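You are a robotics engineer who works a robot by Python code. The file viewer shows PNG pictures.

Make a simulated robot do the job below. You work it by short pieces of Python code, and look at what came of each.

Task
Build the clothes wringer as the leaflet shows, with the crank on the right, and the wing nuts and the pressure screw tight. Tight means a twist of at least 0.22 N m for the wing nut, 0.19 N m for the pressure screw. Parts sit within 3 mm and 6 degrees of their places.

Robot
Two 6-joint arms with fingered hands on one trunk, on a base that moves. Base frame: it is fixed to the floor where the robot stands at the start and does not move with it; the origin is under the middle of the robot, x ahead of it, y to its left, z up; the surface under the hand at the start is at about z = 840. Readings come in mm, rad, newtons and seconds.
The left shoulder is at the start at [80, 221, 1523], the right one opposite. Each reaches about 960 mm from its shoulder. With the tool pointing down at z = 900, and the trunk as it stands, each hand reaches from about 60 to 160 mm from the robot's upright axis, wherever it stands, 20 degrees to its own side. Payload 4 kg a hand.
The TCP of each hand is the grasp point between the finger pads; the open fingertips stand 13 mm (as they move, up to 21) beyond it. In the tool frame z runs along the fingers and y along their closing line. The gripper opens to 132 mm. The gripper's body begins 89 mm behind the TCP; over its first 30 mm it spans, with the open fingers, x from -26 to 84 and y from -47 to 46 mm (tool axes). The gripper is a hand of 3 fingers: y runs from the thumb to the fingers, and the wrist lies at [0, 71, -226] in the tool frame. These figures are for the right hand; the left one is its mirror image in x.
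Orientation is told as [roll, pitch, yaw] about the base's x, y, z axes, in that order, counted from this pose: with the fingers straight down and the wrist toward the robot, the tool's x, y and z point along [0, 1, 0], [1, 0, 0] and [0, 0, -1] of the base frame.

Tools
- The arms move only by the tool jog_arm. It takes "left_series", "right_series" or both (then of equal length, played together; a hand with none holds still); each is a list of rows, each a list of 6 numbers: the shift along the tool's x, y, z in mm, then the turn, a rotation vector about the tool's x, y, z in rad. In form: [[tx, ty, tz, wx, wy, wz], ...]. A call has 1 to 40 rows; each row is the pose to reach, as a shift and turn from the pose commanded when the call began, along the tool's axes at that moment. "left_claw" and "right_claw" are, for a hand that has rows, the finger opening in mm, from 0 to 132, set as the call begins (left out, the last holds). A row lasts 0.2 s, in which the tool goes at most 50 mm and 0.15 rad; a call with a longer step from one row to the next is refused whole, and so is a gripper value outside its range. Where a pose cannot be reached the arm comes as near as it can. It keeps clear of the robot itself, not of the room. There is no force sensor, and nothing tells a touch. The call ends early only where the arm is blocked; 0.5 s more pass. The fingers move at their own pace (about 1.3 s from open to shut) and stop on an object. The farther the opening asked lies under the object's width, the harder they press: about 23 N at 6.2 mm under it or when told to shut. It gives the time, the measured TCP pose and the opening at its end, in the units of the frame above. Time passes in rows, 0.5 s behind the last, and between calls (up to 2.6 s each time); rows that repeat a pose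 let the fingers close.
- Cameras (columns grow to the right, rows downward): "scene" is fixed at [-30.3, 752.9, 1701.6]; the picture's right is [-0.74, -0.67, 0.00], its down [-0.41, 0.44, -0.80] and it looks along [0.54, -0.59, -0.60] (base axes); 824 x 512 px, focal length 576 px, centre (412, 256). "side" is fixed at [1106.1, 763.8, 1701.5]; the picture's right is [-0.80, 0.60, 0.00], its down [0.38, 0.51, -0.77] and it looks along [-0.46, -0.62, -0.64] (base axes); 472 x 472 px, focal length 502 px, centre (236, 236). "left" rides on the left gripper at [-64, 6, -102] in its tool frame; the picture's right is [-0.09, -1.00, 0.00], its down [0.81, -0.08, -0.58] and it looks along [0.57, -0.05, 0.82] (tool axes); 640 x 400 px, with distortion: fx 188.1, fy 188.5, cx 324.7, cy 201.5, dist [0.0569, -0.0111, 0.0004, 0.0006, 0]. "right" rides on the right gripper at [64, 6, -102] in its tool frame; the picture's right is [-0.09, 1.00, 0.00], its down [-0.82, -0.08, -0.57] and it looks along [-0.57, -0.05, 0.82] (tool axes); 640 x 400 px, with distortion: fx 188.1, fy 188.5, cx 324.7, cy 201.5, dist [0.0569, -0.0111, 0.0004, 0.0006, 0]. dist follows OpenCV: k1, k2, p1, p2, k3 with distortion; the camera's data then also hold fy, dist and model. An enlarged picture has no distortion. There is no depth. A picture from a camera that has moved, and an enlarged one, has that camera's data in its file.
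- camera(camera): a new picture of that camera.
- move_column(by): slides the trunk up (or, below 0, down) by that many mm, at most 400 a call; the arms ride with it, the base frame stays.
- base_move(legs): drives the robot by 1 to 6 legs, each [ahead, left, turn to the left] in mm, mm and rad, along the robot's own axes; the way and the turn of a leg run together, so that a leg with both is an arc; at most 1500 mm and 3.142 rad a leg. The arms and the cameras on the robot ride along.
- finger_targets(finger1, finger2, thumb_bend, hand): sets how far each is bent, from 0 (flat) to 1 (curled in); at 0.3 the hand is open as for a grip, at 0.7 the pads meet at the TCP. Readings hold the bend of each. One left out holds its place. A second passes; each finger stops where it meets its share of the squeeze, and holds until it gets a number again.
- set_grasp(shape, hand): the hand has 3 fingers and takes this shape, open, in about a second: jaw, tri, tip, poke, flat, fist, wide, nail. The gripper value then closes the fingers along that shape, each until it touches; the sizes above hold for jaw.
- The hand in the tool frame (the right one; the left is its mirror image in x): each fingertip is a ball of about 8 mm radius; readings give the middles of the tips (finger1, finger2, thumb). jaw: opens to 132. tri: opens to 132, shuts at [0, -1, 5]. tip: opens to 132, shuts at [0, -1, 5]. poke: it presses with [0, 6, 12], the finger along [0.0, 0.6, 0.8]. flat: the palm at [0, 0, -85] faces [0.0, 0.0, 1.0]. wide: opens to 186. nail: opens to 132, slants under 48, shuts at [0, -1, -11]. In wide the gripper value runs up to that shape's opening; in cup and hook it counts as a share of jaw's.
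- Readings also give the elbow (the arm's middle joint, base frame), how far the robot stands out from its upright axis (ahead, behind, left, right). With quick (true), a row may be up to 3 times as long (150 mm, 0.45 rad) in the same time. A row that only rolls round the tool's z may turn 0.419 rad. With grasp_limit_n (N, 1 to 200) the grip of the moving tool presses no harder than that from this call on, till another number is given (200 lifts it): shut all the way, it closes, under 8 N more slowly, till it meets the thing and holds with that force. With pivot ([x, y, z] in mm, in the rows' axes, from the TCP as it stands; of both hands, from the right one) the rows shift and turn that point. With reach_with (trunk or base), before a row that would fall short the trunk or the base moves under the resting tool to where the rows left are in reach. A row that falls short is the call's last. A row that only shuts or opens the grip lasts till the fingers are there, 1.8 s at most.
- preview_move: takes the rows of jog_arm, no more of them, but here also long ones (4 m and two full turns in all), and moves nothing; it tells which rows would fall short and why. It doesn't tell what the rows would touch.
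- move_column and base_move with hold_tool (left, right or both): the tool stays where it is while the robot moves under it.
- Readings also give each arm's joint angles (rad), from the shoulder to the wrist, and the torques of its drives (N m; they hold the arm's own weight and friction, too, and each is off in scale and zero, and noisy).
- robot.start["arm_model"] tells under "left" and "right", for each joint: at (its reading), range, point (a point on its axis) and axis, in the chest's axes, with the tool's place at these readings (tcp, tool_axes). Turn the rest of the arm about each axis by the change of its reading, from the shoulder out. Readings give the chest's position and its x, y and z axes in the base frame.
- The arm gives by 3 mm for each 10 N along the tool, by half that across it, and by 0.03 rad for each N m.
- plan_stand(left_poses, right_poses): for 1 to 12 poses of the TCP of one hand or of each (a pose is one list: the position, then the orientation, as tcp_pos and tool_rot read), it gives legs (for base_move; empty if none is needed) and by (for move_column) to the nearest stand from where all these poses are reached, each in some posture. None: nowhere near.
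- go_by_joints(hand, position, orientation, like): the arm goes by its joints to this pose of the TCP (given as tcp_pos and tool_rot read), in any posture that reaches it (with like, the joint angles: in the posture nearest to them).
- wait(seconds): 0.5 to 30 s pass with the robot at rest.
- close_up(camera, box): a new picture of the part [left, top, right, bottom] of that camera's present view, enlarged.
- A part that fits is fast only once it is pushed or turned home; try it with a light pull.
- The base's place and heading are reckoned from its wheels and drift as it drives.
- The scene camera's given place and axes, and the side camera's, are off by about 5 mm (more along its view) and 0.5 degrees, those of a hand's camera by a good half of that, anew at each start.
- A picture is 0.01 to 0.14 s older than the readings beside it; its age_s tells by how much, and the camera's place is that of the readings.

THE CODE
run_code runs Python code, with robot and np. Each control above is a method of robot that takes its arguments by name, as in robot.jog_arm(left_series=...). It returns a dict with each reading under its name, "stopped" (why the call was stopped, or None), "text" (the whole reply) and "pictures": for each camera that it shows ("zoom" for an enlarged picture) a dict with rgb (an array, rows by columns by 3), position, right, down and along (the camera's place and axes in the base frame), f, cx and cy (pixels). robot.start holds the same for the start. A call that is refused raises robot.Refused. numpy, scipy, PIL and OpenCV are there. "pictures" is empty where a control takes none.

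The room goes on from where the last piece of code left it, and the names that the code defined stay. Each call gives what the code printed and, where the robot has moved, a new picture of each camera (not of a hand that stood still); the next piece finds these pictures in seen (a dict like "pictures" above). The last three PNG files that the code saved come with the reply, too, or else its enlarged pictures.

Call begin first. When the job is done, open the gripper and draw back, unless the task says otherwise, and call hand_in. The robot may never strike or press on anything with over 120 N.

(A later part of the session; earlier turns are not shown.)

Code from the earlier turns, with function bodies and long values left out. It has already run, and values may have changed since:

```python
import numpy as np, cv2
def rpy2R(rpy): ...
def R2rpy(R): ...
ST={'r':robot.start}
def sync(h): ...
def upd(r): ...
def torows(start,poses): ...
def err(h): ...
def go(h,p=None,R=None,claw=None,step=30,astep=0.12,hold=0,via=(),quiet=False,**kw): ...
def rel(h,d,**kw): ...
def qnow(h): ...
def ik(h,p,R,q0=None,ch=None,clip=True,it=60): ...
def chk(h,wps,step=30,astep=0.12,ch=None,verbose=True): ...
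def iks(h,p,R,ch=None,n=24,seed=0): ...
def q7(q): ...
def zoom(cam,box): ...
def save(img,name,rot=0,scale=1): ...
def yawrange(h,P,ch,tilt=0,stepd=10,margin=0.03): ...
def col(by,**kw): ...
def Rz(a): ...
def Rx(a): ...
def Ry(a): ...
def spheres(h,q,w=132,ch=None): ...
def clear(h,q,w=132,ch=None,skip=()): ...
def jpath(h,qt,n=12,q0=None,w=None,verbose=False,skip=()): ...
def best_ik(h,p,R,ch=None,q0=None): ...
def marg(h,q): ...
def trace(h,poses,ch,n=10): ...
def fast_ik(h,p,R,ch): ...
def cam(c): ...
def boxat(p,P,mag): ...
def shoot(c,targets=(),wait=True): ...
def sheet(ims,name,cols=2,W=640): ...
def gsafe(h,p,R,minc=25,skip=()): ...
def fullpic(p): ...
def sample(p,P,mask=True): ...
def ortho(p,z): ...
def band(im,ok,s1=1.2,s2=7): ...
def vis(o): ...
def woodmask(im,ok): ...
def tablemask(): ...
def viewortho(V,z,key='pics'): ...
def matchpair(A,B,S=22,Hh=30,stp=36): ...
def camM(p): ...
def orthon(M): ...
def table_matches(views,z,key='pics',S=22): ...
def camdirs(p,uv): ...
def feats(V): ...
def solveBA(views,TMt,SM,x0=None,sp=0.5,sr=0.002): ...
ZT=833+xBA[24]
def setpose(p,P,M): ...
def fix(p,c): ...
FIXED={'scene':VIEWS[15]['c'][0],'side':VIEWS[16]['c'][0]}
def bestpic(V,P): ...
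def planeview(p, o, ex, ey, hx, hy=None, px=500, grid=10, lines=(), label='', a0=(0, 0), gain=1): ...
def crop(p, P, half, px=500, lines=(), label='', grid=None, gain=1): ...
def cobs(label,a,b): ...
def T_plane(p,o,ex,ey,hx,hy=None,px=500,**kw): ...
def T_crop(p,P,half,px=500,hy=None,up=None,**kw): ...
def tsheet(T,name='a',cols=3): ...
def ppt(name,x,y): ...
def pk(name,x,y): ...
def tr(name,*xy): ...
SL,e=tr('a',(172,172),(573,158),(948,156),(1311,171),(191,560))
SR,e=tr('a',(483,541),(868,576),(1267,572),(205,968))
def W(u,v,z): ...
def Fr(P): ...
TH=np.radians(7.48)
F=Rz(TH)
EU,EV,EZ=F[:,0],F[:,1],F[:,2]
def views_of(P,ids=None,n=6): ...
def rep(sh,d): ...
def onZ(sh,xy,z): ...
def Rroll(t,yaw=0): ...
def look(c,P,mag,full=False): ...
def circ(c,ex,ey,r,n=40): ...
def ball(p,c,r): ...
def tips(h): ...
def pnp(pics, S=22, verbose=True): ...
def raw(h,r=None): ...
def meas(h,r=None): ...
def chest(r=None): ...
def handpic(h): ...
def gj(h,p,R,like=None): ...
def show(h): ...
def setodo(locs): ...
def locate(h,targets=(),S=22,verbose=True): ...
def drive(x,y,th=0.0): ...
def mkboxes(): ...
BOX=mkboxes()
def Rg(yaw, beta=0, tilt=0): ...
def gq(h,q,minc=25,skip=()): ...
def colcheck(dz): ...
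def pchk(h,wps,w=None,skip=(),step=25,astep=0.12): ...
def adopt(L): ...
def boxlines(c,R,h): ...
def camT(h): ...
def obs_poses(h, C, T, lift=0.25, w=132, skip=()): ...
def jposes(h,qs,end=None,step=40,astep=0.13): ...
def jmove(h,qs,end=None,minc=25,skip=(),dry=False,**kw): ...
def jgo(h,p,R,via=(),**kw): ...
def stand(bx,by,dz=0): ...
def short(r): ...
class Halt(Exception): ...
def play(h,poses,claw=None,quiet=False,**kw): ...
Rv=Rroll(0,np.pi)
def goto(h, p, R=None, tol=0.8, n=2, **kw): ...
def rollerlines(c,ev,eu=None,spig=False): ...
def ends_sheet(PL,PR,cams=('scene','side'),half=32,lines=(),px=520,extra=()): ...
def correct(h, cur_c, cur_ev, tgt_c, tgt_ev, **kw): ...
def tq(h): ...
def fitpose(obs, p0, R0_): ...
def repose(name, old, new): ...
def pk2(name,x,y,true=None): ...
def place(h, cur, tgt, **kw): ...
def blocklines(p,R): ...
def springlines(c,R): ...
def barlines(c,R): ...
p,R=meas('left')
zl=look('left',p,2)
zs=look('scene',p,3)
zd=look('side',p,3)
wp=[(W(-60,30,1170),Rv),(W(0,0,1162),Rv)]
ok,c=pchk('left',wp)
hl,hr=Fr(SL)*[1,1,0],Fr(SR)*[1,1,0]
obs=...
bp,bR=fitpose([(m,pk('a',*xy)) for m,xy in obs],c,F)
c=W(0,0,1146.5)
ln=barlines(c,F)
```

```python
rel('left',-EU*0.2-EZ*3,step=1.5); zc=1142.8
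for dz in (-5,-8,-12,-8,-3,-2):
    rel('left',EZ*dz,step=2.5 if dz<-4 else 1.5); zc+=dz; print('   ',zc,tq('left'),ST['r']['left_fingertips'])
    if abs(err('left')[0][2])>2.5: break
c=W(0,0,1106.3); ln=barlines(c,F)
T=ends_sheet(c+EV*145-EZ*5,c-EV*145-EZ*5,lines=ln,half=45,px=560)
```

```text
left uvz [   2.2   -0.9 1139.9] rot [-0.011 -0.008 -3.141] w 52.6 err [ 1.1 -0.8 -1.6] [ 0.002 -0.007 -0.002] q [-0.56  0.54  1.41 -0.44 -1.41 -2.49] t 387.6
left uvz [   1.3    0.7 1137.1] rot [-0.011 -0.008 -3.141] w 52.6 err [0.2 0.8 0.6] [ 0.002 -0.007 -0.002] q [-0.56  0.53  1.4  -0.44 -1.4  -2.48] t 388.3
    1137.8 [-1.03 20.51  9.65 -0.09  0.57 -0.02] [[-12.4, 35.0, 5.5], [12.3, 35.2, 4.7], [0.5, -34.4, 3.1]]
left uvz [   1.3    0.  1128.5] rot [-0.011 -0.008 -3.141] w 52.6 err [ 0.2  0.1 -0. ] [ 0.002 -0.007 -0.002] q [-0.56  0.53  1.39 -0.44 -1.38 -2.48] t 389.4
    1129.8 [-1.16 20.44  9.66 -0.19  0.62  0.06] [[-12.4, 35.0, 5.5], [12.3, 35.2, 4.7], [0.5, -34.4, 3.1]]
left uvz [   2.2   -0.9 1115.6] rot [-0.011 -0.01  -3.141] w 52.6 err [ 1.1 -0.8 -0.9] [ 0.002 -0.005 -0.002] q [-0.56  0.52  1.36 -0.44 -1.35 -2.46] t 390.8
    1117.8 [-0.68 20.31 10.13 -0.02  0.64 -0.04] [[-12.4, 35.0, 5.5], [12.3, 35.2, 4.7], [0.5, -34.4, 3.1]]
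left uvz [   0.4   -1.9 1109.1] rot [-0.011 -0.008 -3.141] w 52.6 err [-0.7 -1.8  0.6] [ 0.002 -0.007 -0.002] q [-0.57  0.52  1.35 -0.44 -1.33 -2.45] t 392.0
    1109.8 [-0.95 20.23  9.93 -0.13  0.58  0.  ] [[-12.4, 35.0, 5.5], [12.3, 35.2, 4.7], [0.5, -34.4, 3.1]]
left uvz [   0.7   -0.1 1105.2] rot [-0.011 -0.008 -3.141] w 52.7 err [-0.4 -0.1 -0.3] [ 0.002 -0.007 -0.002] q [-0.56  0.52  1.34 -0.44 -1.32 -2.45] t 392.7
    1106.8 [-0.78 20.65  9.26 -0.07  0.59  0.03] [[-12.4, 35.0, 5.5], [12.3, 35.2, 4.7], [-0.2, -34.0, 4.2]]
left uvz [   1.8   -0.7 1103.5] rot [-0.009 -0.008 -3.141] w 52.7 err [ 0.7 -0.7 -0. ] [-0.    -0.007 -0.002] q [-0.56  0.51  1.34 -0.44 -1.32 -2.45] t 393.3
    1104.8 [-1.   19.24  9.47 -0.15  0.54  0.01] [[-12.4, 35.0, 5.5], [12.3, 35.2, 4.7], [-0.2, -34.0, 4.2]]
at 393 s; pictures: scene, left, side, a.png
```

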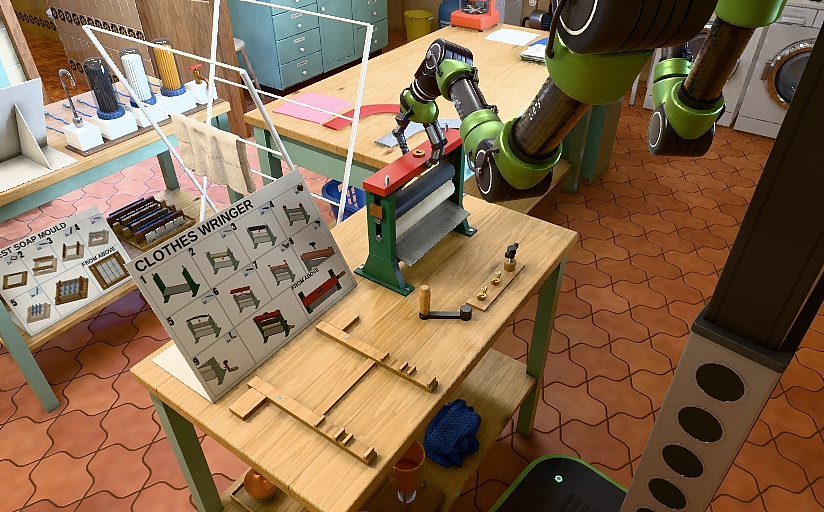

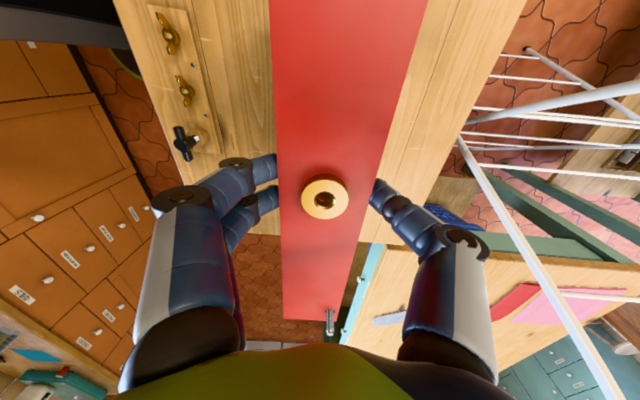

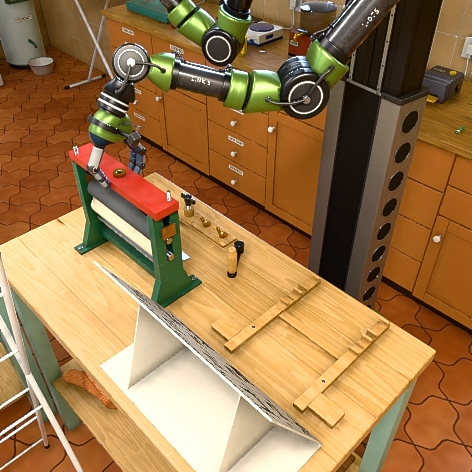

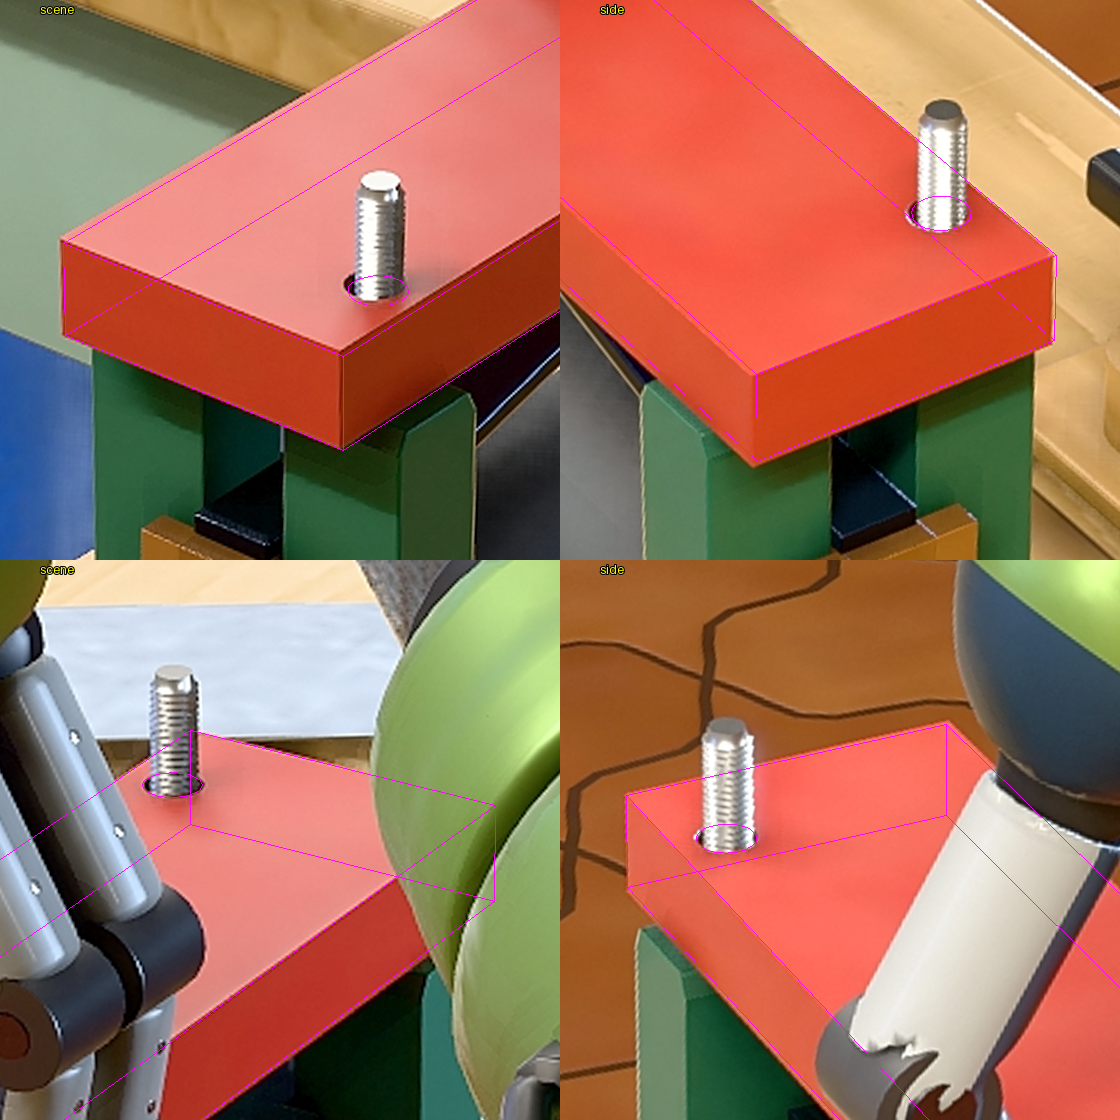

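```python
go('left',claw=76,hold=3)
rel('left',EZ*50,step=10)
BOX['bar']=(W(0,0,1097.4),F,np.array([28.7,164.6,8.9])); BOX['boss']=(W(0,0,1110),F,np.array([14,14,4.5]))
wp=[(W(0,0,1175),Rv),(W(-106,167,1180),Rv)]
print(pchk('left',wp)); go('left',*wp[1],via=wp[:1],step=35)
QPL3=np.array([1.25,0.05,2.15,-0.3,-1.2,-2.4]); jmove('left',[QPL3])
jgo('right',W(-200,40,1000),Rg(np.pi+TH+0.0,0.0)@np.eye(3),via=[np.array([0.2,0.0,2.1,0.5,-1.4,2.4])],dry=True)
for sh in ('tri','tip','nail','poke','jaw'):
    upd(robot.set_grasp(shape=sh,hand='right')); print(sh,ST['r']['right_fingertips'])
    if sh in('tri','tip','nail'):
        for w in (30,17,4):
            sync('right'); go('right',claw=w,hold=5,quiet=True); print('   ',w,ST['r']['right_width'],ST['r']['right_fingertips'])
```

```text
left uvz [   0.5   -1.  1102.8] rot [-0.011 -0.008 -3.141] w 74.6 err [-0.6 -1.  -0.7] [ 0.002 -0.007 -0.002] q [-0.56  0.52  1.34 -0.44 -1.32 -2.45] t 395.1
left uvz [   0.7    0.1 1153.2] rot [-0.011 -0.008 -3.141] w 74.6 err [-0.4  0.1 -0.3] [ 0.002 -0.007 -0.002] q [-0.56  0.55  1.44 -0.44 -1.44 -2.5 ] t 396.6
pchk left ik 0.0 margin 0.26 clear (41, 'finger', 'studL') q [-0.4   0.13  2.14 -0.33 -1.64 -2.74]
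(np.True_, 41)
left uvz [-105.9  167.  1178.7] rot [0.005 0.001 3.141] w 74.7 err [ 0.1 -0.  -1.3] [-0.005 -0.001 -0.   ] q [-0.4   0.12  2.15 -0.34 -1.64 -2.73] t 398.6
jmove clear (83, 'finger', 'studL')
left uvz [-279.1  818.6 1196.8] rot [ 0.414  0.267 -1.344] w 74.7 err [ 0.9  1.5 -3.7] [-0.003 -0.003 -0.001] q [ 1.26  0.04  2.15 -0.28 -1.2  -2.41] t 404.2
target q [-0.53 -0.19  1.92 -0.28 -1.1  -2.7 ]
jmove clear (12, 'finger', 'bar')
tri [[12.3, 72.9, 6.3], [-12.0, 70.6, 5.7], [0.1, -74.5, 4.4]]
    30 30.0 [[11.2, 23.3, 5.4], [-11.7, 22.6, 4.8], [-0.1, -22.6, 4.5]]
    17 17.7 [[12.4, 16.5, 5.8], [-12.7, 15.6, 5.4], [-0.3, -17.2, 3.7]]
    4 3.5 [[12.2, 9.7, 5.3], [-11.3, 9.3, 5.0], [0.0, -10.4, 4.4]]
tip [[12.1, 71.2, 7.3], [-12.1, 71.4, 7.5], [0.4, -71.0, 5.0]]
    30 29.8 [[12.1, 23.0, 4.9], [-12.3, 21.5, 5.6], [0.4, -23.8, 3.8]]
    17 17.4 [[11.9, 16.5, 4.9], [-12.2, 15.9, 4.5], [-0.8, -16.7, 4.6]]
    4 4.1 [[12.2, 9.0, 5.5], [-12.1, 10.2, 5.0], [-0.4, -11.1, 4.0]]
nail [[12.5, 72.0, 5.8], [-12.6, 71.7, 6.9], [-0.2, -70.8, 6.4]]
    30 29.3 [[12.9, 23.1, -10.8], [-11.4, 23.3, -10.8], [0.0, -24.0, -12.4]]
    17 16.6 [[12.3, 15.8, -11.3], [-12.7, 15.9, -11.0], [0.6, -17.3, -12.3]]
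    4 3.4 [[12.7, 10.2, -11.4], [-11.8, 10.4, -10.8], [-0.8, -10.9, -11.6]]
poke [[11.9, 12.8, -20.9], [-11.7, 13.1, -20.7], [-0.5, 25.9, -12.1]]
jaw [[11.8, 67.0, 6.4], [-11.9, 68.1, 7.4], [0.5, -68.0, 6.9]]
at 430 s; pictures: scene, right, left, side
```

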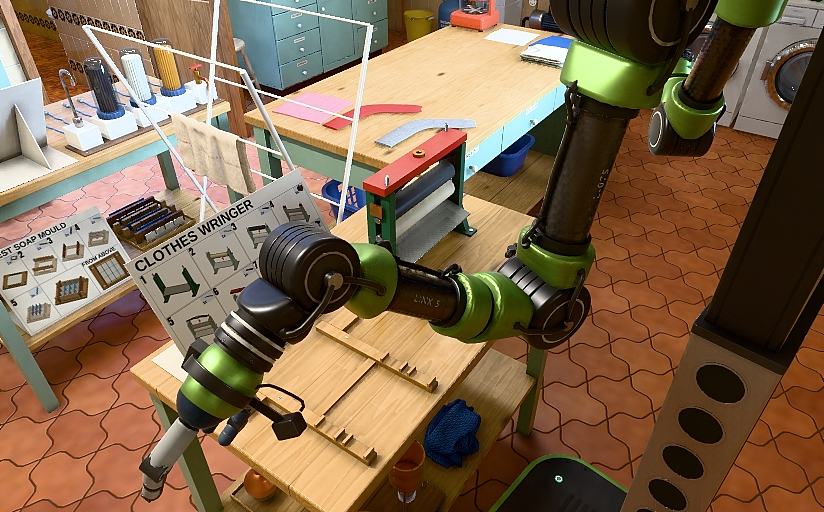

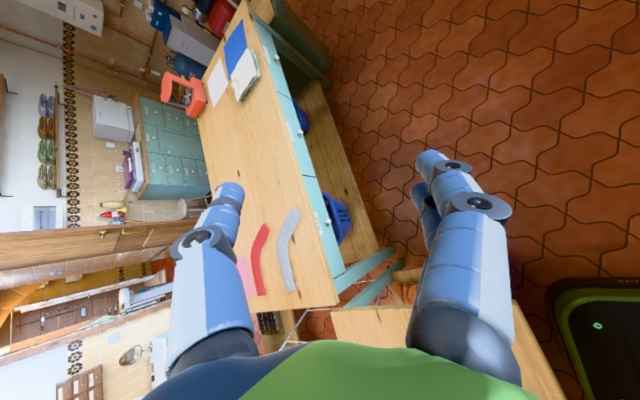

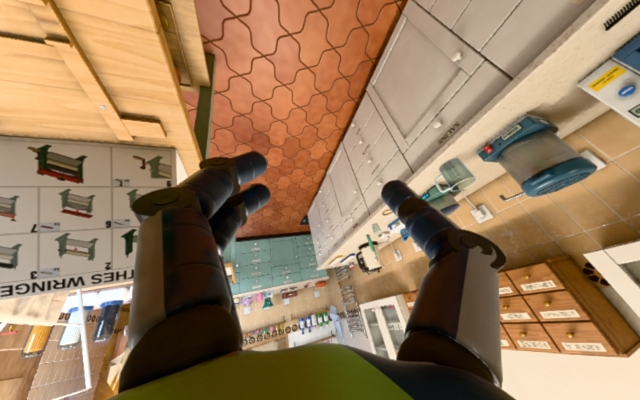

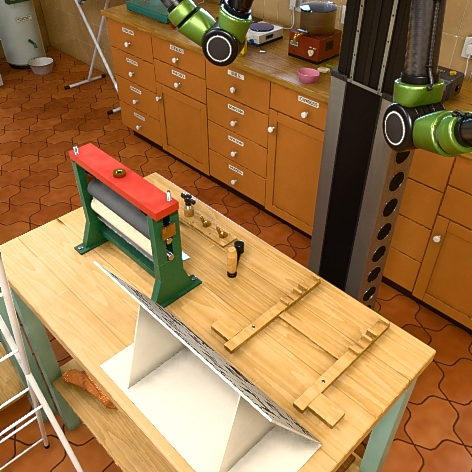

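```python
upd(robot.wait(seconds=1)); sync('right')
def yawspan(h,P,beta,tau,ch=None,start=None):
    ch=ch or chest(); az=np.arctan2(P[1]-ch[0][1]-(220 if h=='left' else -220),P[0]-ch[0][0]-75)
    y0=az+np.radians(130); qs=[q for q in fast_ik(h,P,Rg(y0,beta,tau),ch) if q[4]<0]
    if not qs: return None
    out=[]
    for sg in (1,-1):
        q=qs[0];y=y0
        for k in range(70):
            q2,e=ik(h,P,Rg(y+sg*np.radians(5),beta,tau),q,ch,it=15)
            if e>0.5 or marg(h,q2)<0.03: break
            q=q2;y+=sg*np.radians(5)
        out.append(round(np.degrees(y-TH)))
    return out
print('tool y with tau=+0.3',Rg(0,0,0.3)[:,1],'z',Rg(0,0,0.3)[:,2])
for n,P in (('L',SL+[0,0,14]),('R',SR+[0,0,14]),('screw',W(0,0,1160))):
    for tau in (0,-0.2,-0.35,-0.5,0.2):
        print(n,tau,[(b,yawspan('right',P,b,tau)) for b in (-0.25,0,0.25)])
```

```text
tool y with tau=+0.3 [ 0.955  0.    -0.296] z [-0.296  0.    -0.955]
L 0 [(-0.25, [192, 92]), (0, [192, 102]), (0.25, [192, 107])]
L -0.2 [(-0.25, [187, 87]), (0, [192, 102]), (0.25, [192, 112])]
L -0.35 [(-0.25, [187, 82]), (0, [187, 102]), (0.25, [192, 112])]
L -0.5 [(-0.25, [187, 67]), (0, [187, 92]), (0.25, [192, 107])]
L 0.2 [(-0.25, [192, 97]), (0, [192, 102]), (0.25, [192, 102])]
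R 0 [(-0.25, [163, 63]), (0, [163, 73]), (0.25, [163, 78])]
R -0.2 [(-0.25, [163, 58]), (0, [163, 73]), (0.25, [163, 83])]
R -0.35 [(-0.25, [158, 53]), (0, [158, 73]), (0.25, [163, 83])]
R -0.5 [(-0.25, [158, 38]), (0, [158, 68]), (0.25, [163, 83])]
R 0.2 [(-0.25, [163, 68]), (0, [163, 73]), (0.25, [163, 78])]
screw 0 [(-0.25, [178, 88]), (0, [178, 98]), (0.25, [173, 108])]
screw -0.2 [(-0.25, [178, 83]), (0, [173, 98]), (0.25, [173, 108])]
screw -0.35 [(-0.25, [173, 78]), (0, [173, 98]), (0.25, [173, 113])]
screw -0.5 [(-0.25, [173, 68]), (0, [173, 98]), (0.25, [178, 113])]
screw 0.2 [(-0.25, [178, 88]), (0, [178, 98]), (0.25, [178, 103])]
at 431 s; pictures: scene, side
```

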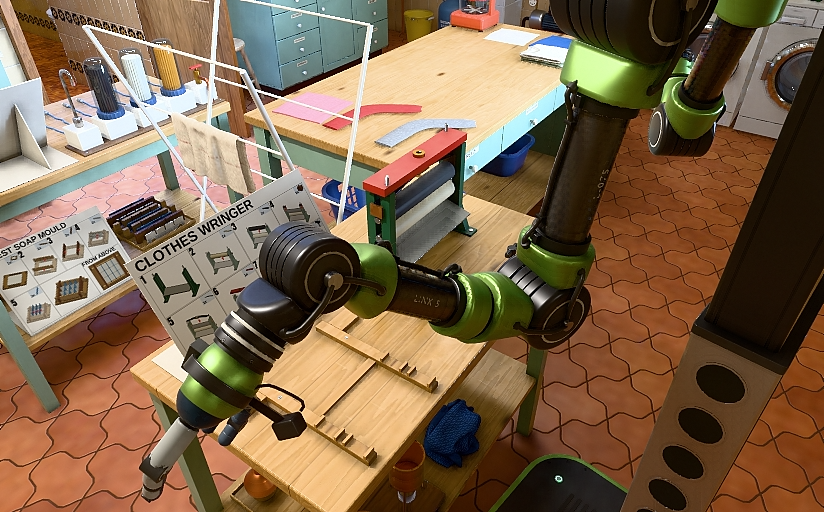

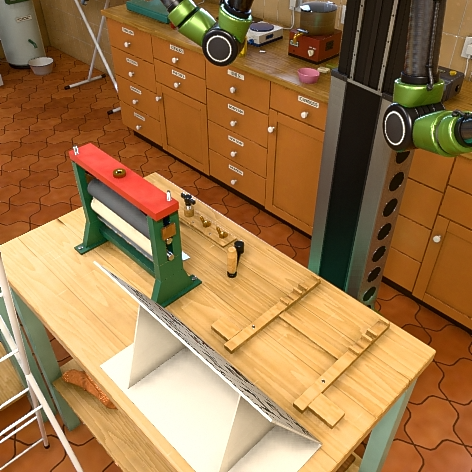

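```python
c0,C0=chest()
P=SR+[0,0,14]
for d in (620,650,670,690,710):
    ch=(np.array([P[0]-75-d,P[1]+220,1586.]),np.eye(3))
    print(d,[(tau,b,yawspan('right',P,b,tau,ch)) for tau,b in ((0,0),(-0.2,0),(-0.35,0),(-0.35,-0.2),(-0.5,0),(-0.6,0))])
```

```text
620 [(0, 0, [163, 63]), (-0.2, 0, [163, 58]), (-0.35, 0, [163, 58]), (-0.35, -0.2, [158, 43]), (-0.5, 0, [158, 48]), (-0.6, 0, [153, 33])]
650 [(0, 0, [163, 58]), (-0.2, 0, [163, 43]), (-0.35, 0, [163, 38]), (-0.35, -0.2, [158, 33]), (-0.5, 0, [138, 28]), (-0.6, 0, None)]
670 [(0, 0, [163, 73]), (-0.2, 0, [163, 33]), (-0.35, 0, [163, 23]), (-0.35, -0.2, [158, 18]), (-0.5, 0, None), (-0.6, 0, None)]
690 [(0, 0, [163, 93]), (-0.2, 0, [163, 88]), (-0.35, 0, None), (-0.35, -0.2, [153, -12]), (-0.5, 0, None), (-0.6, 0, None)]
710 [(0, 0, [163, 108]), (-0.2, 0, None), (-0.35, 0, None), (-0.35, -0.2, [128, 13]), (-0.5, 0, None), (-0.6, 0, None)]
at 431 s; pictures: none, as the robot has not moved
```

```python
drive(70,-50)
N2=W(-224.6,75.3,858); N1=W(-224.3,10,858)
O=obs_poses('right',W(-390,50,925),N2+[0,0,0]-EV*25,lift=0.15)
for o in O[:4]: print(round(o[0],2),Fr(o[1]).round(0),o[2][:,2].round(2),o[3].round(2),o[4],jpath('right',o[3]))
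O=obs_poses('right',W(-55,45,960),N2-EV*25,lift=0.45)
for o in O[:4]: print(round(o[0],2),Fr(o[1]).round(0),o[2][:,2].round(2),o[3].round(2),o[4],jpath('right',o[3]))
```

```text
base [63.5, -47.0, -0.028] None
0.36 [-274.   47.  892.] [ 0.65  0.2  -0.74] [-0.8  -0.25  1.52 -0.86 -1.32 -0.3 ] (26, 'finger', 'screw') (-9, 'finger', 'screw')
0.29 [-274.   51.  893.] [ 0.66  0.05 -0.75] [-0.93 -0.17  1.4  -1.07 -1.47 -0.39] (18, 'finger', 'screw') (-6, 'finger', 'screw')
0.23 [-275.   42.  890.] [ 0.65  0.34 -0.67] [-0.65 -0.31  1.59 -0.62 -1.12 -0.26] (3, 'finger', 'table') (-9, 'finger', 'screw')
0.17 [-278.   37.  883.] [ 0.72  0.53 -0.44] [-0.31 -0.37  1.53  0.06 -0.74 -0.46] (-9, 'finger', 'table') (-9, 'finger', 'table')
at 433 s; pictures: scene, right, left, side
```

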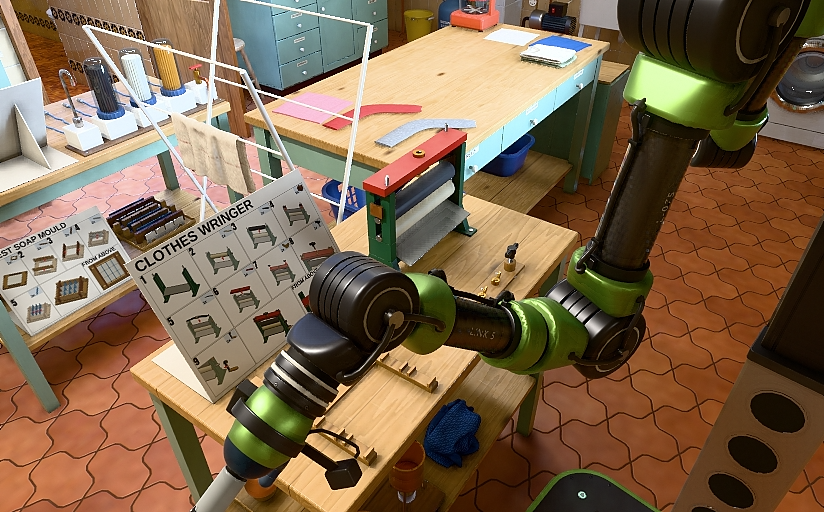

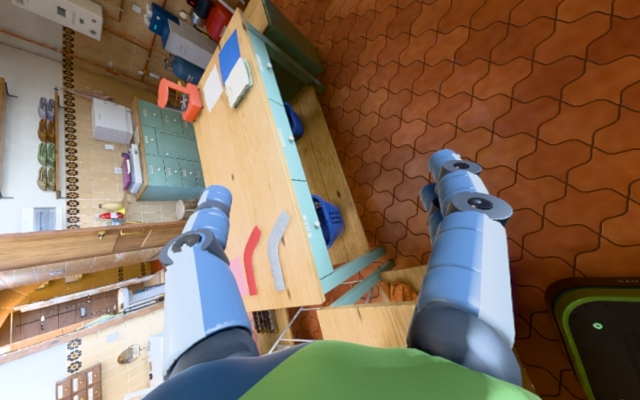

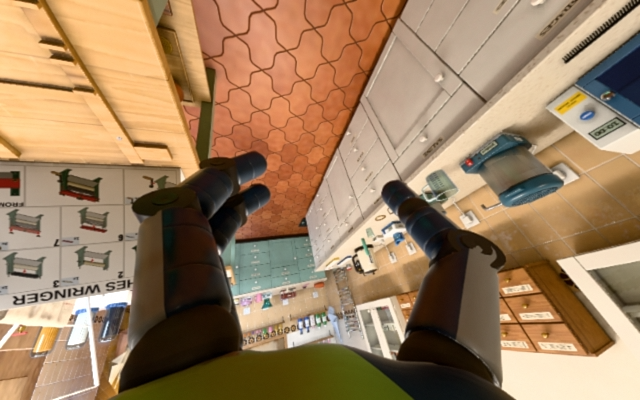

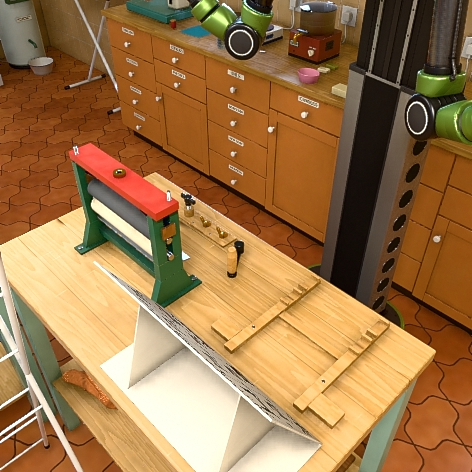

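```python
Ro=F@Ry(-0.45)@rpy2R([0,0,np.pi/2])
if jgo('right',W(-300,40,1010),Ro,via=[np.array([0.3,-0.1,2.0,0.0,-1.4,0.5])]):
    print(pchk('right',[(W(-295,45,915),Ro)]))
    goto('right',W(-295,45,915),Ro,step=20)
    L=locate('right',[(W(-150,45,ZT),2),(N2,6),(N1,6),(W(-224.8,-59.6,885),4)]); setodo([L]); VN=L['pics']
    T=[T_plane(VN[2],N2,-EV,EZ,28,px=530,grid=5,a0=(0,858),gain=1.3),T_crop(VN[2],N2,28,530,gain=1.3),T_crop(VN[4],W(-224.8,-59.6,880),45,530,gain=1.6)]
    tsheet(T,'a',3); print(Fr(VN[0]['position']))
```

```text
target q [-0.81 -0.24  1.94 -0.82 -1.8  -0.89]
jmove clear (82, 'finger', 'bar')
right uvz [-301.2   40.3 1012.5] rot [-0.454  0.     1.571] w 131.3 err [-1.2  0.3  2.5] [ 0.    -0.004  0.   ] q [-0.82 -0.25  1.96 -0.82 -1.8  -0.88] t 442.3
pchk right ik 0.0 margin 0.27 clear (46, 'finger', 'screw') q [-0.8  -0.19  1.61 -0.79 -1.6  -0.7 ]
(np.True_, 46)
right uvz [-294.8   44.8  914.6] rot [-0.452  0.001  1.569] w 131.3 err [ 0.2 -0.2 -0.4] [-0.001 -0.002 -0.002] q [-0.81 -0.2   1.63 -0.79 -1.61 -0.69] t 444.9
pnp n 122 med 0.08 sd [0.12 0.19 0.13 0.08 0.06 0.14]
right true-believed TCP [-1.16  0.32  0.8 ] rot [-0.001 -0.     0.003]
ODO 0.0215 [ 2.63 -1.88  0.  ] resid [array([0. , 0. , 0.8])]
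[-400.604   50.616  979.881]
at 446 s; pictures: scene, right, side, a.png
```

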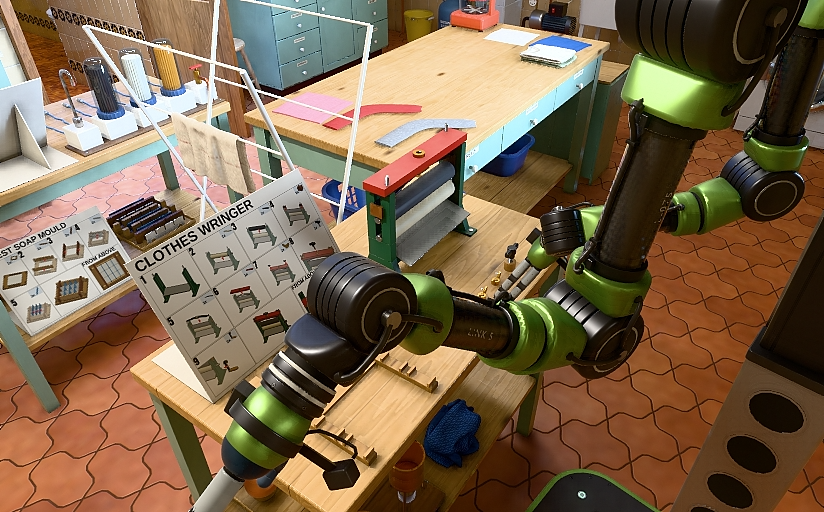

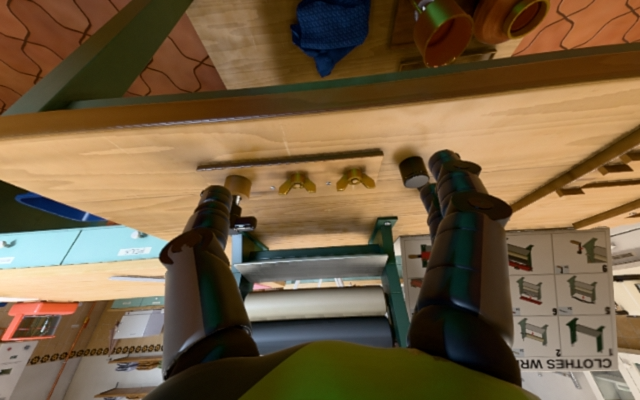

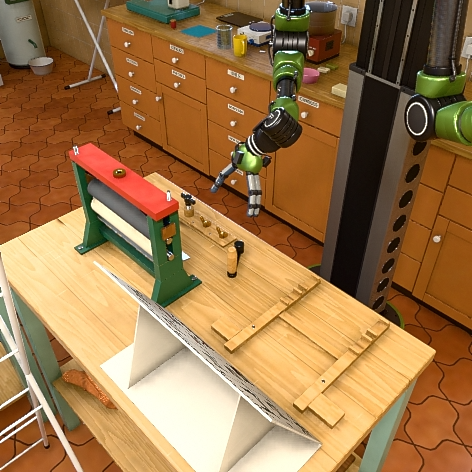

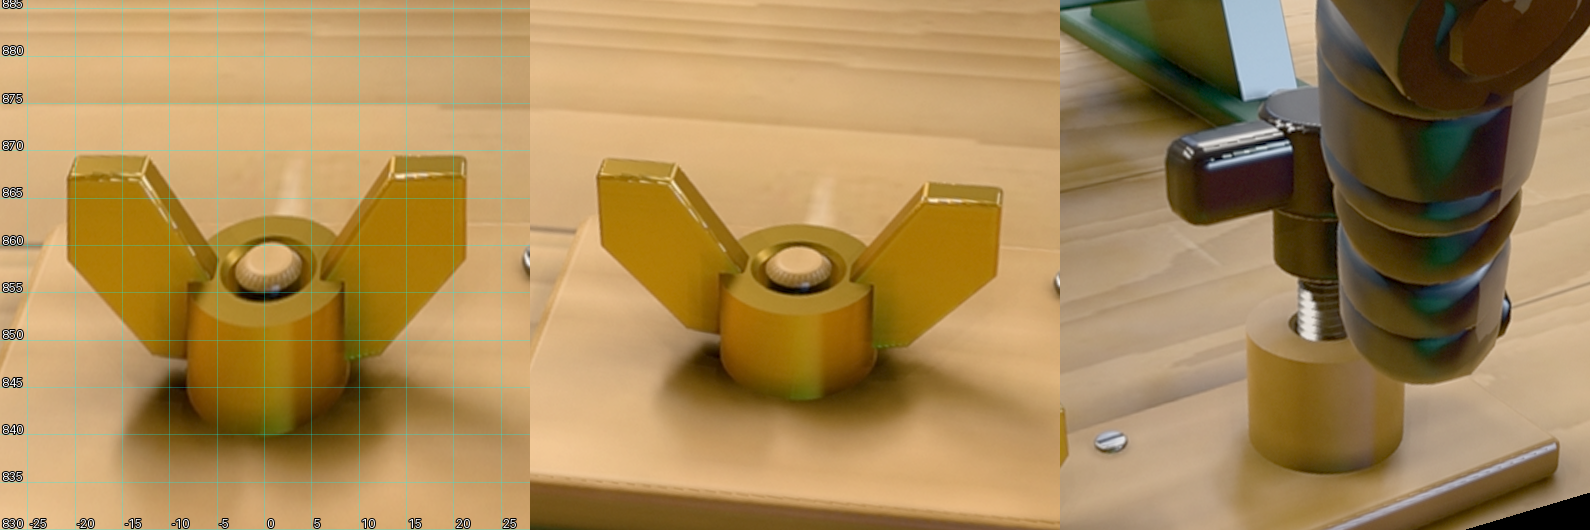

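```python
sync('right'); P=W(-230,-60,1010); d=FIXED['side']['position']-P; d/=np.linalg.norm(d)
xt=-d; yt=np.cross([0,0,-1.],xt); yt/=np.linalg.norm(yt); Rs=np.array([xt,yt,np.cross(xt,yt)]).T; print(R2rpy(Rs),Rs[:,2])
go('right',W(-290,30,1000),Ro,step=25)
if jgo('right',P,Rs):
    T=[]
    for sh,w in (('jaw',14),('nail',30),('nail',14)):
        upd(robot.set_grasp(shape=sh,hand='right')); go('right',claw=w,hold=7,quiet=True); p,R=meas('right'); print(sh,w,ST['r']['right_fingertips'])
        z=look('side',p-R[:,2]*10,6)
        T.append(T_plane(z,p+R@[0,0,-15],R[:,1],-R[:,2],50,px=530,grid=5,a0=(0,15),lines=[ball(z,t,8) for t in tips('right')],label=f'{sh}{w}',gain=1.3))
    tsheet(T,'a',3)
```

```text
[-0.549  0.     2.613] [ 0.263  0.45  -0.853]
right uvz [-291.6   29.4  999.7] rot [-0.452  0.001  1.575] w 131.3 err [-1.6 -0.6 -0.3] [-0.001 -0.002  0.004] q [-0.75 -0.25  1.92 -0.82 -1.74 -0.9 ] t 446.8
target q [ 0.01 -0.28  1.94  0.05 -0.8  -2.45]
jmove clear (41, 'finger', 'screw')
right uvz [-233.   -62.2 1010.5] rot [-0.552  0.     2.482] w 131.3 err [-3.  -2.2  0.5] [ 0.003 -0.002 -0.   ] q [ 0.02 -0.3   1.96  0.06 -0.8  -2.45] t 449.3
jaw 14 [[11.7, 15.1, 4.6], [-12.6, 14.8, 3.9], [-0.5, -16.1, 4.4]]
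nail 30 [[12.1, 23.0, -11.0], [-12.0, 23.0, -10.1], [0.6, -23.8, -12.5]]
nail 14 [[12.0, 15.3, -11.4], [-12.0, 14.4, -10.2], [-0.7, -15.3, -11.4]]
at 463 s; pictures: scene, right, side, a.png
```

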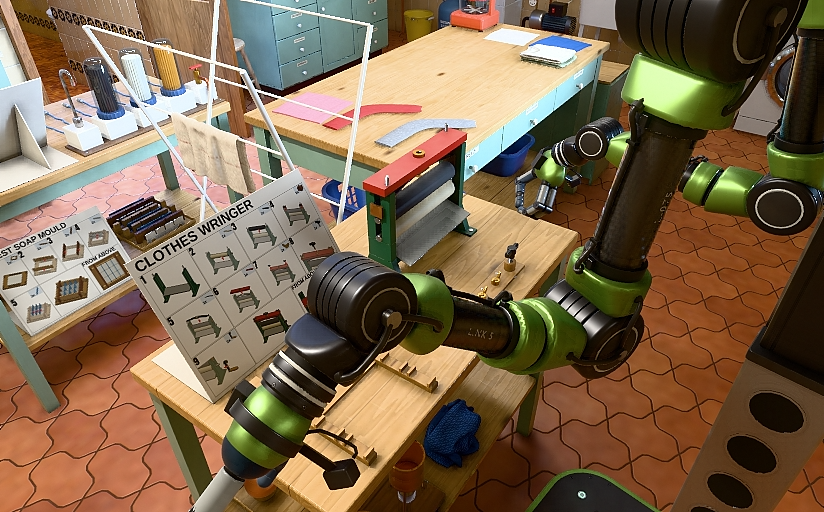

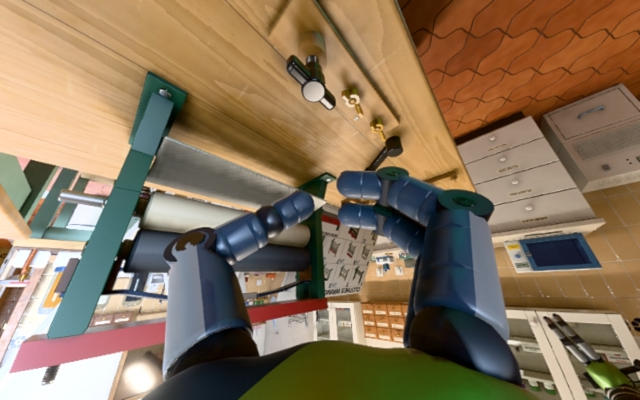

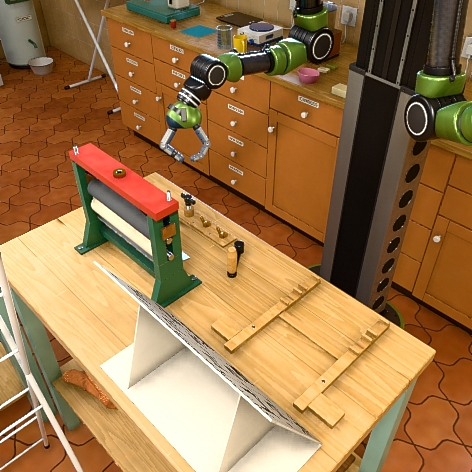

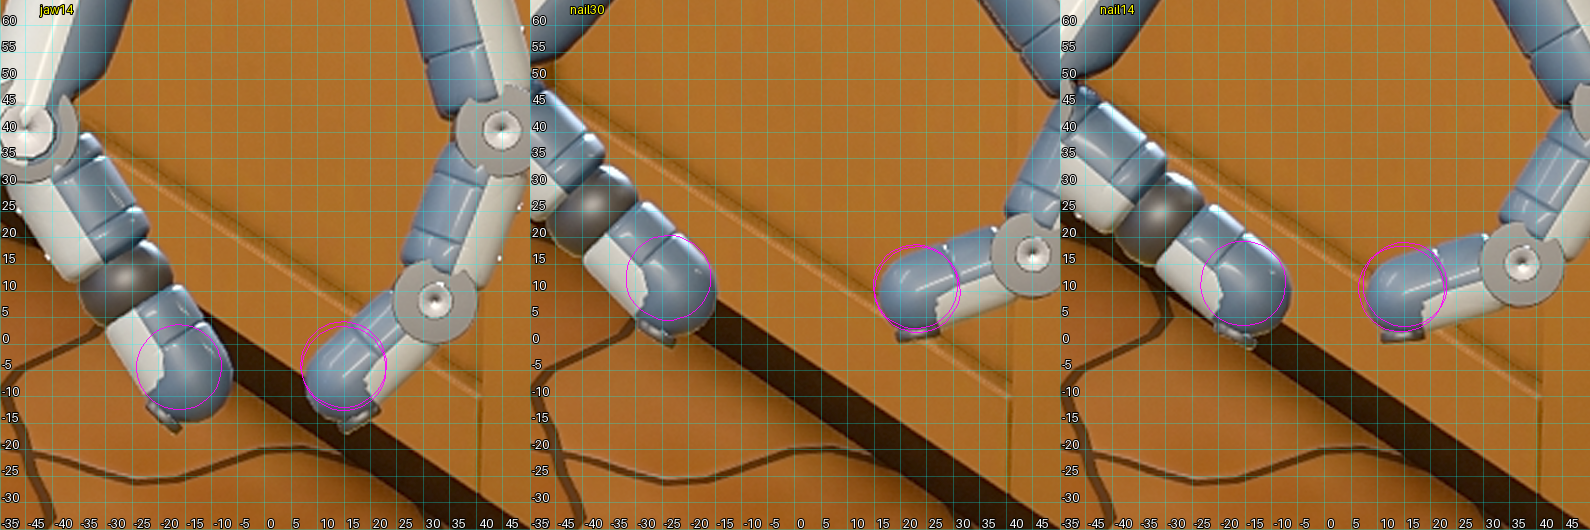

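```python
upd(robot.set_grasp(shape='jaw',hand='right')); sync('right')
Rn=Rg(TH+np.pi)
go('right',claw=24,hold=6,quiet=True)
wp=[(W(-222,75.3,960),Rn)]
assert pchk('right',wp)[0]
goto('right',*wp[0],step=25)
goto('right',W(-222,75.3,895),Rn,step=12)
L=locate('right',[(W(-170,70,ZT),2),(N2,4)]); p,R=L['true']; print(Fr(p))
def nutlines(c,R):
    # c: middle of the hub's underside; R[:,1]: along the wings
    out=[circ(c,R[:,0],R[:,1],8.3),circ(c+R[:,2]*11.5,R[:,0],R[:,1],8.3),circ(c+R[:,2]*11.5,R[:,0],R[:,1],4.2)]
    for s in(1,-1):
        for t in(1.8,-1.8): out.append([c+R@[t,s*a,b] for a,b in((8.2,4.1),(12,4.1),(21,14.3),(21,22.6),(13,22.6),(5.5,11.5))])
    return out
ln=nutlines(W(-224.6,75.3,845.7),F)
tsheet([T_crop(q,N2+EZ*12,45,640,lines=ln+[ball(q,p+R@np.array(t),8) for t in ST['r']['right_fingertips']],gain=1.2) for q in (L['pics'][2],look('side',N2,6))],'a',2)
```

```text
pchk right ik 0.0 margin 0.35 clear (67, 'finger', 'screw') q [-0.54 -0.04  1.66 -0.3  -0.99 -2.66]
right uvz [-222.1   75.6  959.3] rot [ 0.001  0.009 -3.14 ] w 22.9 err [-0.1  0.3 -0.7] [-0.001 -0.009  0.002] q [-0.55 -0.06  1.68 -0.32 -0.98 -2.65] t 471.1
right uvz [-222.3   75.3  895.9] rot [ 0.    -0.005 -3.14 ] w 22.9 err [-0.3  0.   0.9] [-0.     0.005  0.002] q [-0.54 -0.02  1.46 -0.35 -0.82 -2.58] t 474.1
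pnp n 47 med 0.06 sd [0.24 0.51 0.41 0.68 0.58 0.41]
right true-believed TCP [ 0.7  -1.02  0.21] rot [-0.001 -0.001 -0.002]
[-222.238   73.904  895.605]
at 475 s; pictures: scene, right, side, a.png
```

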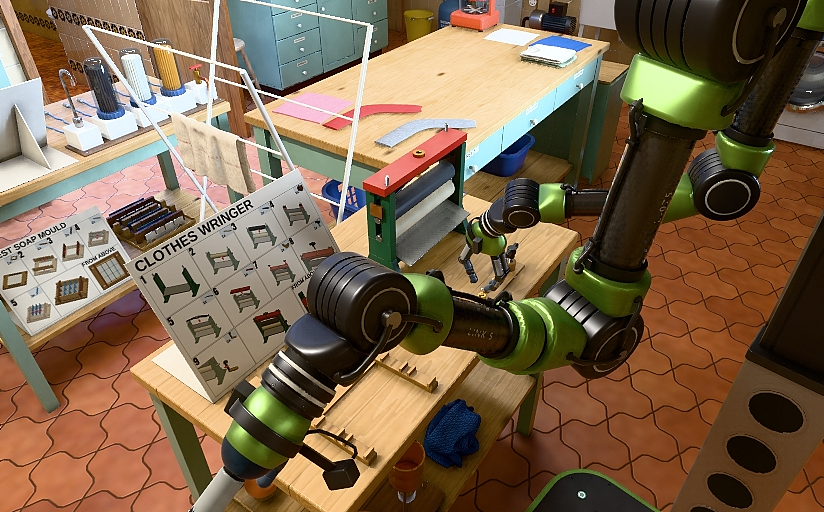

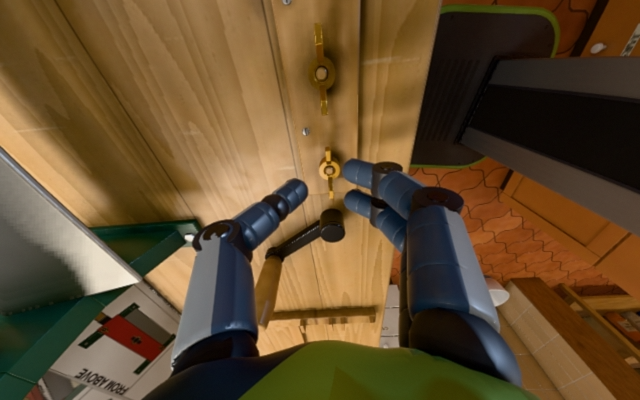

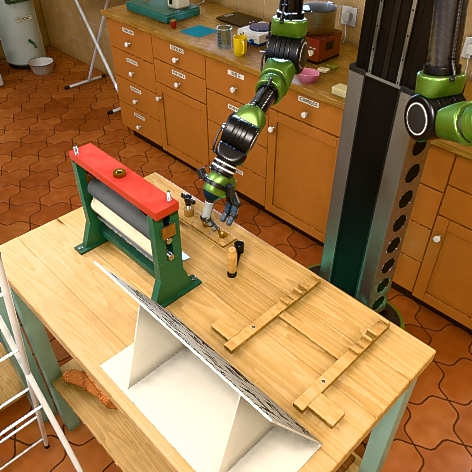

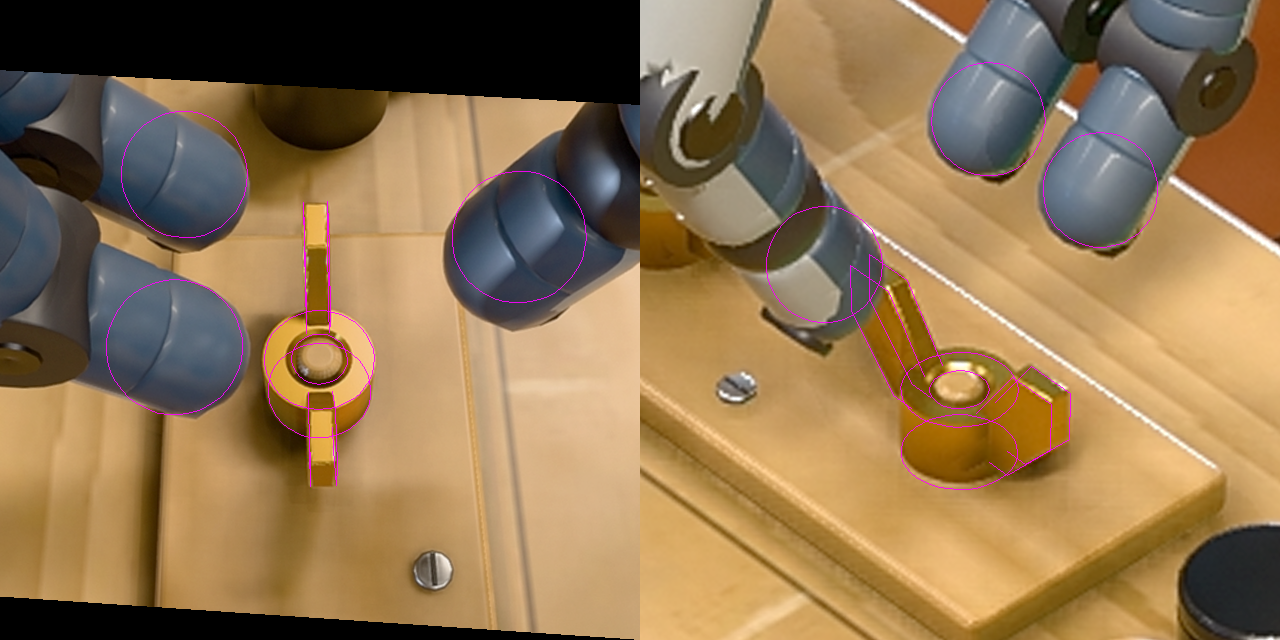

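```python
import inspect
show('right'); show('left')
```

```text
right uvz [-222.8   75.   895.4] rot [ 0.    -0.005 -3.14 ] w 22.9 err [-0.8 -0.3  0.4] [-0.     0.005  0.002] q [-0.54 -0.03  1.47 -0.35 -0.82 -2.58] t 474.7
left uvz [-351.9  829.  1195.3] rot [ 0.414  0.266 -1.341] w 74.7 err [-1.4  1.7 -0.2] [-0.002 -0.002  0.   ] q [ 1.26  0.04  2.15 -0.28 -1.19 -2.41] t 474.7
at 475 s; pictures: none, as the robot has not moved
```

```python
print(ST['r']['text'])
print(Fr(L['true'][0]), R2rpy(F.T@L['true'][1]))
p=cam('side'); p2=cam('scene'); p3=cam('right')
from PIL import Image
Image.fromarray(p['rgb']).resize((944,944)).save('side.png'); Image.fromarray(p2['rgb']).resize((1236,768)).save('scene.png'); Image.fromarray(p3['rgb']).resize((1280,800)).save('right.png')
```

```text
clock: 474.7
left_tcp_pos: [313.4, 651.0, 1195.3]
left_tool_rot: [0.414, 0.266, -1.232]
left_width: 74.7
left_shape: jaw
left_bend: [0.47, 0.47, 0.48]
left_fingertips: [[-12.4, 46.2, 5.1], [11.9, 44.4, 5.0], [0.7, -47.1, 3.3]]
left_joint angles: [1.262, 0.042, 0.0, 2.155, -0.284, -1.194, -2.407]
left_joint torques: [-1.21, 10.32, -1.98, 8.45, 0.25, 0.74, 0.11]
left_elbow: [166.0, 221.7, 1207.9]
right_tcp_pos: [523.8, -84.5, 895.4]
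right_tool_rot: [0.0, -0.005, -3.031]
right_width: 22.9
right_shape: jaw
right_bend: [0.63, 0.63, 0.63]
right_fingertips: [[11.8, 19.8, 6.8], [-12.0, 19.3, 5.3], [-0.3, -21.8, 3.2]]
right_joint angles: [-0.539, -0.026, 0.0, 1.466, -0.349, -0.815, -2.581]
right_joint torques: [0.06, 7.53, -0.29, 7.76, 0.03, 0.29, 0.14]
right_elbow: [162.5, -257.3, 1206.1]
trunk travel left (down, up): [-833.0, 7.0]
robot x, y, heading: [63.7, -47.0, -0.028]
stands out: [526.0, 290.0, 761.0, 317.0]
chest position: [66.1, -46.3, 1581.5]
chest axes: [[0.9996, -0.0277, -0.0012], [0.0277, 0.9996, -0.0011], [0.0012, 0.0011, 1.0]]
[-222.238   73.904  895.605] [ 0.001 -0.005  3.141]
at 475 s; pictures: side.png, scene.png, right.png
```

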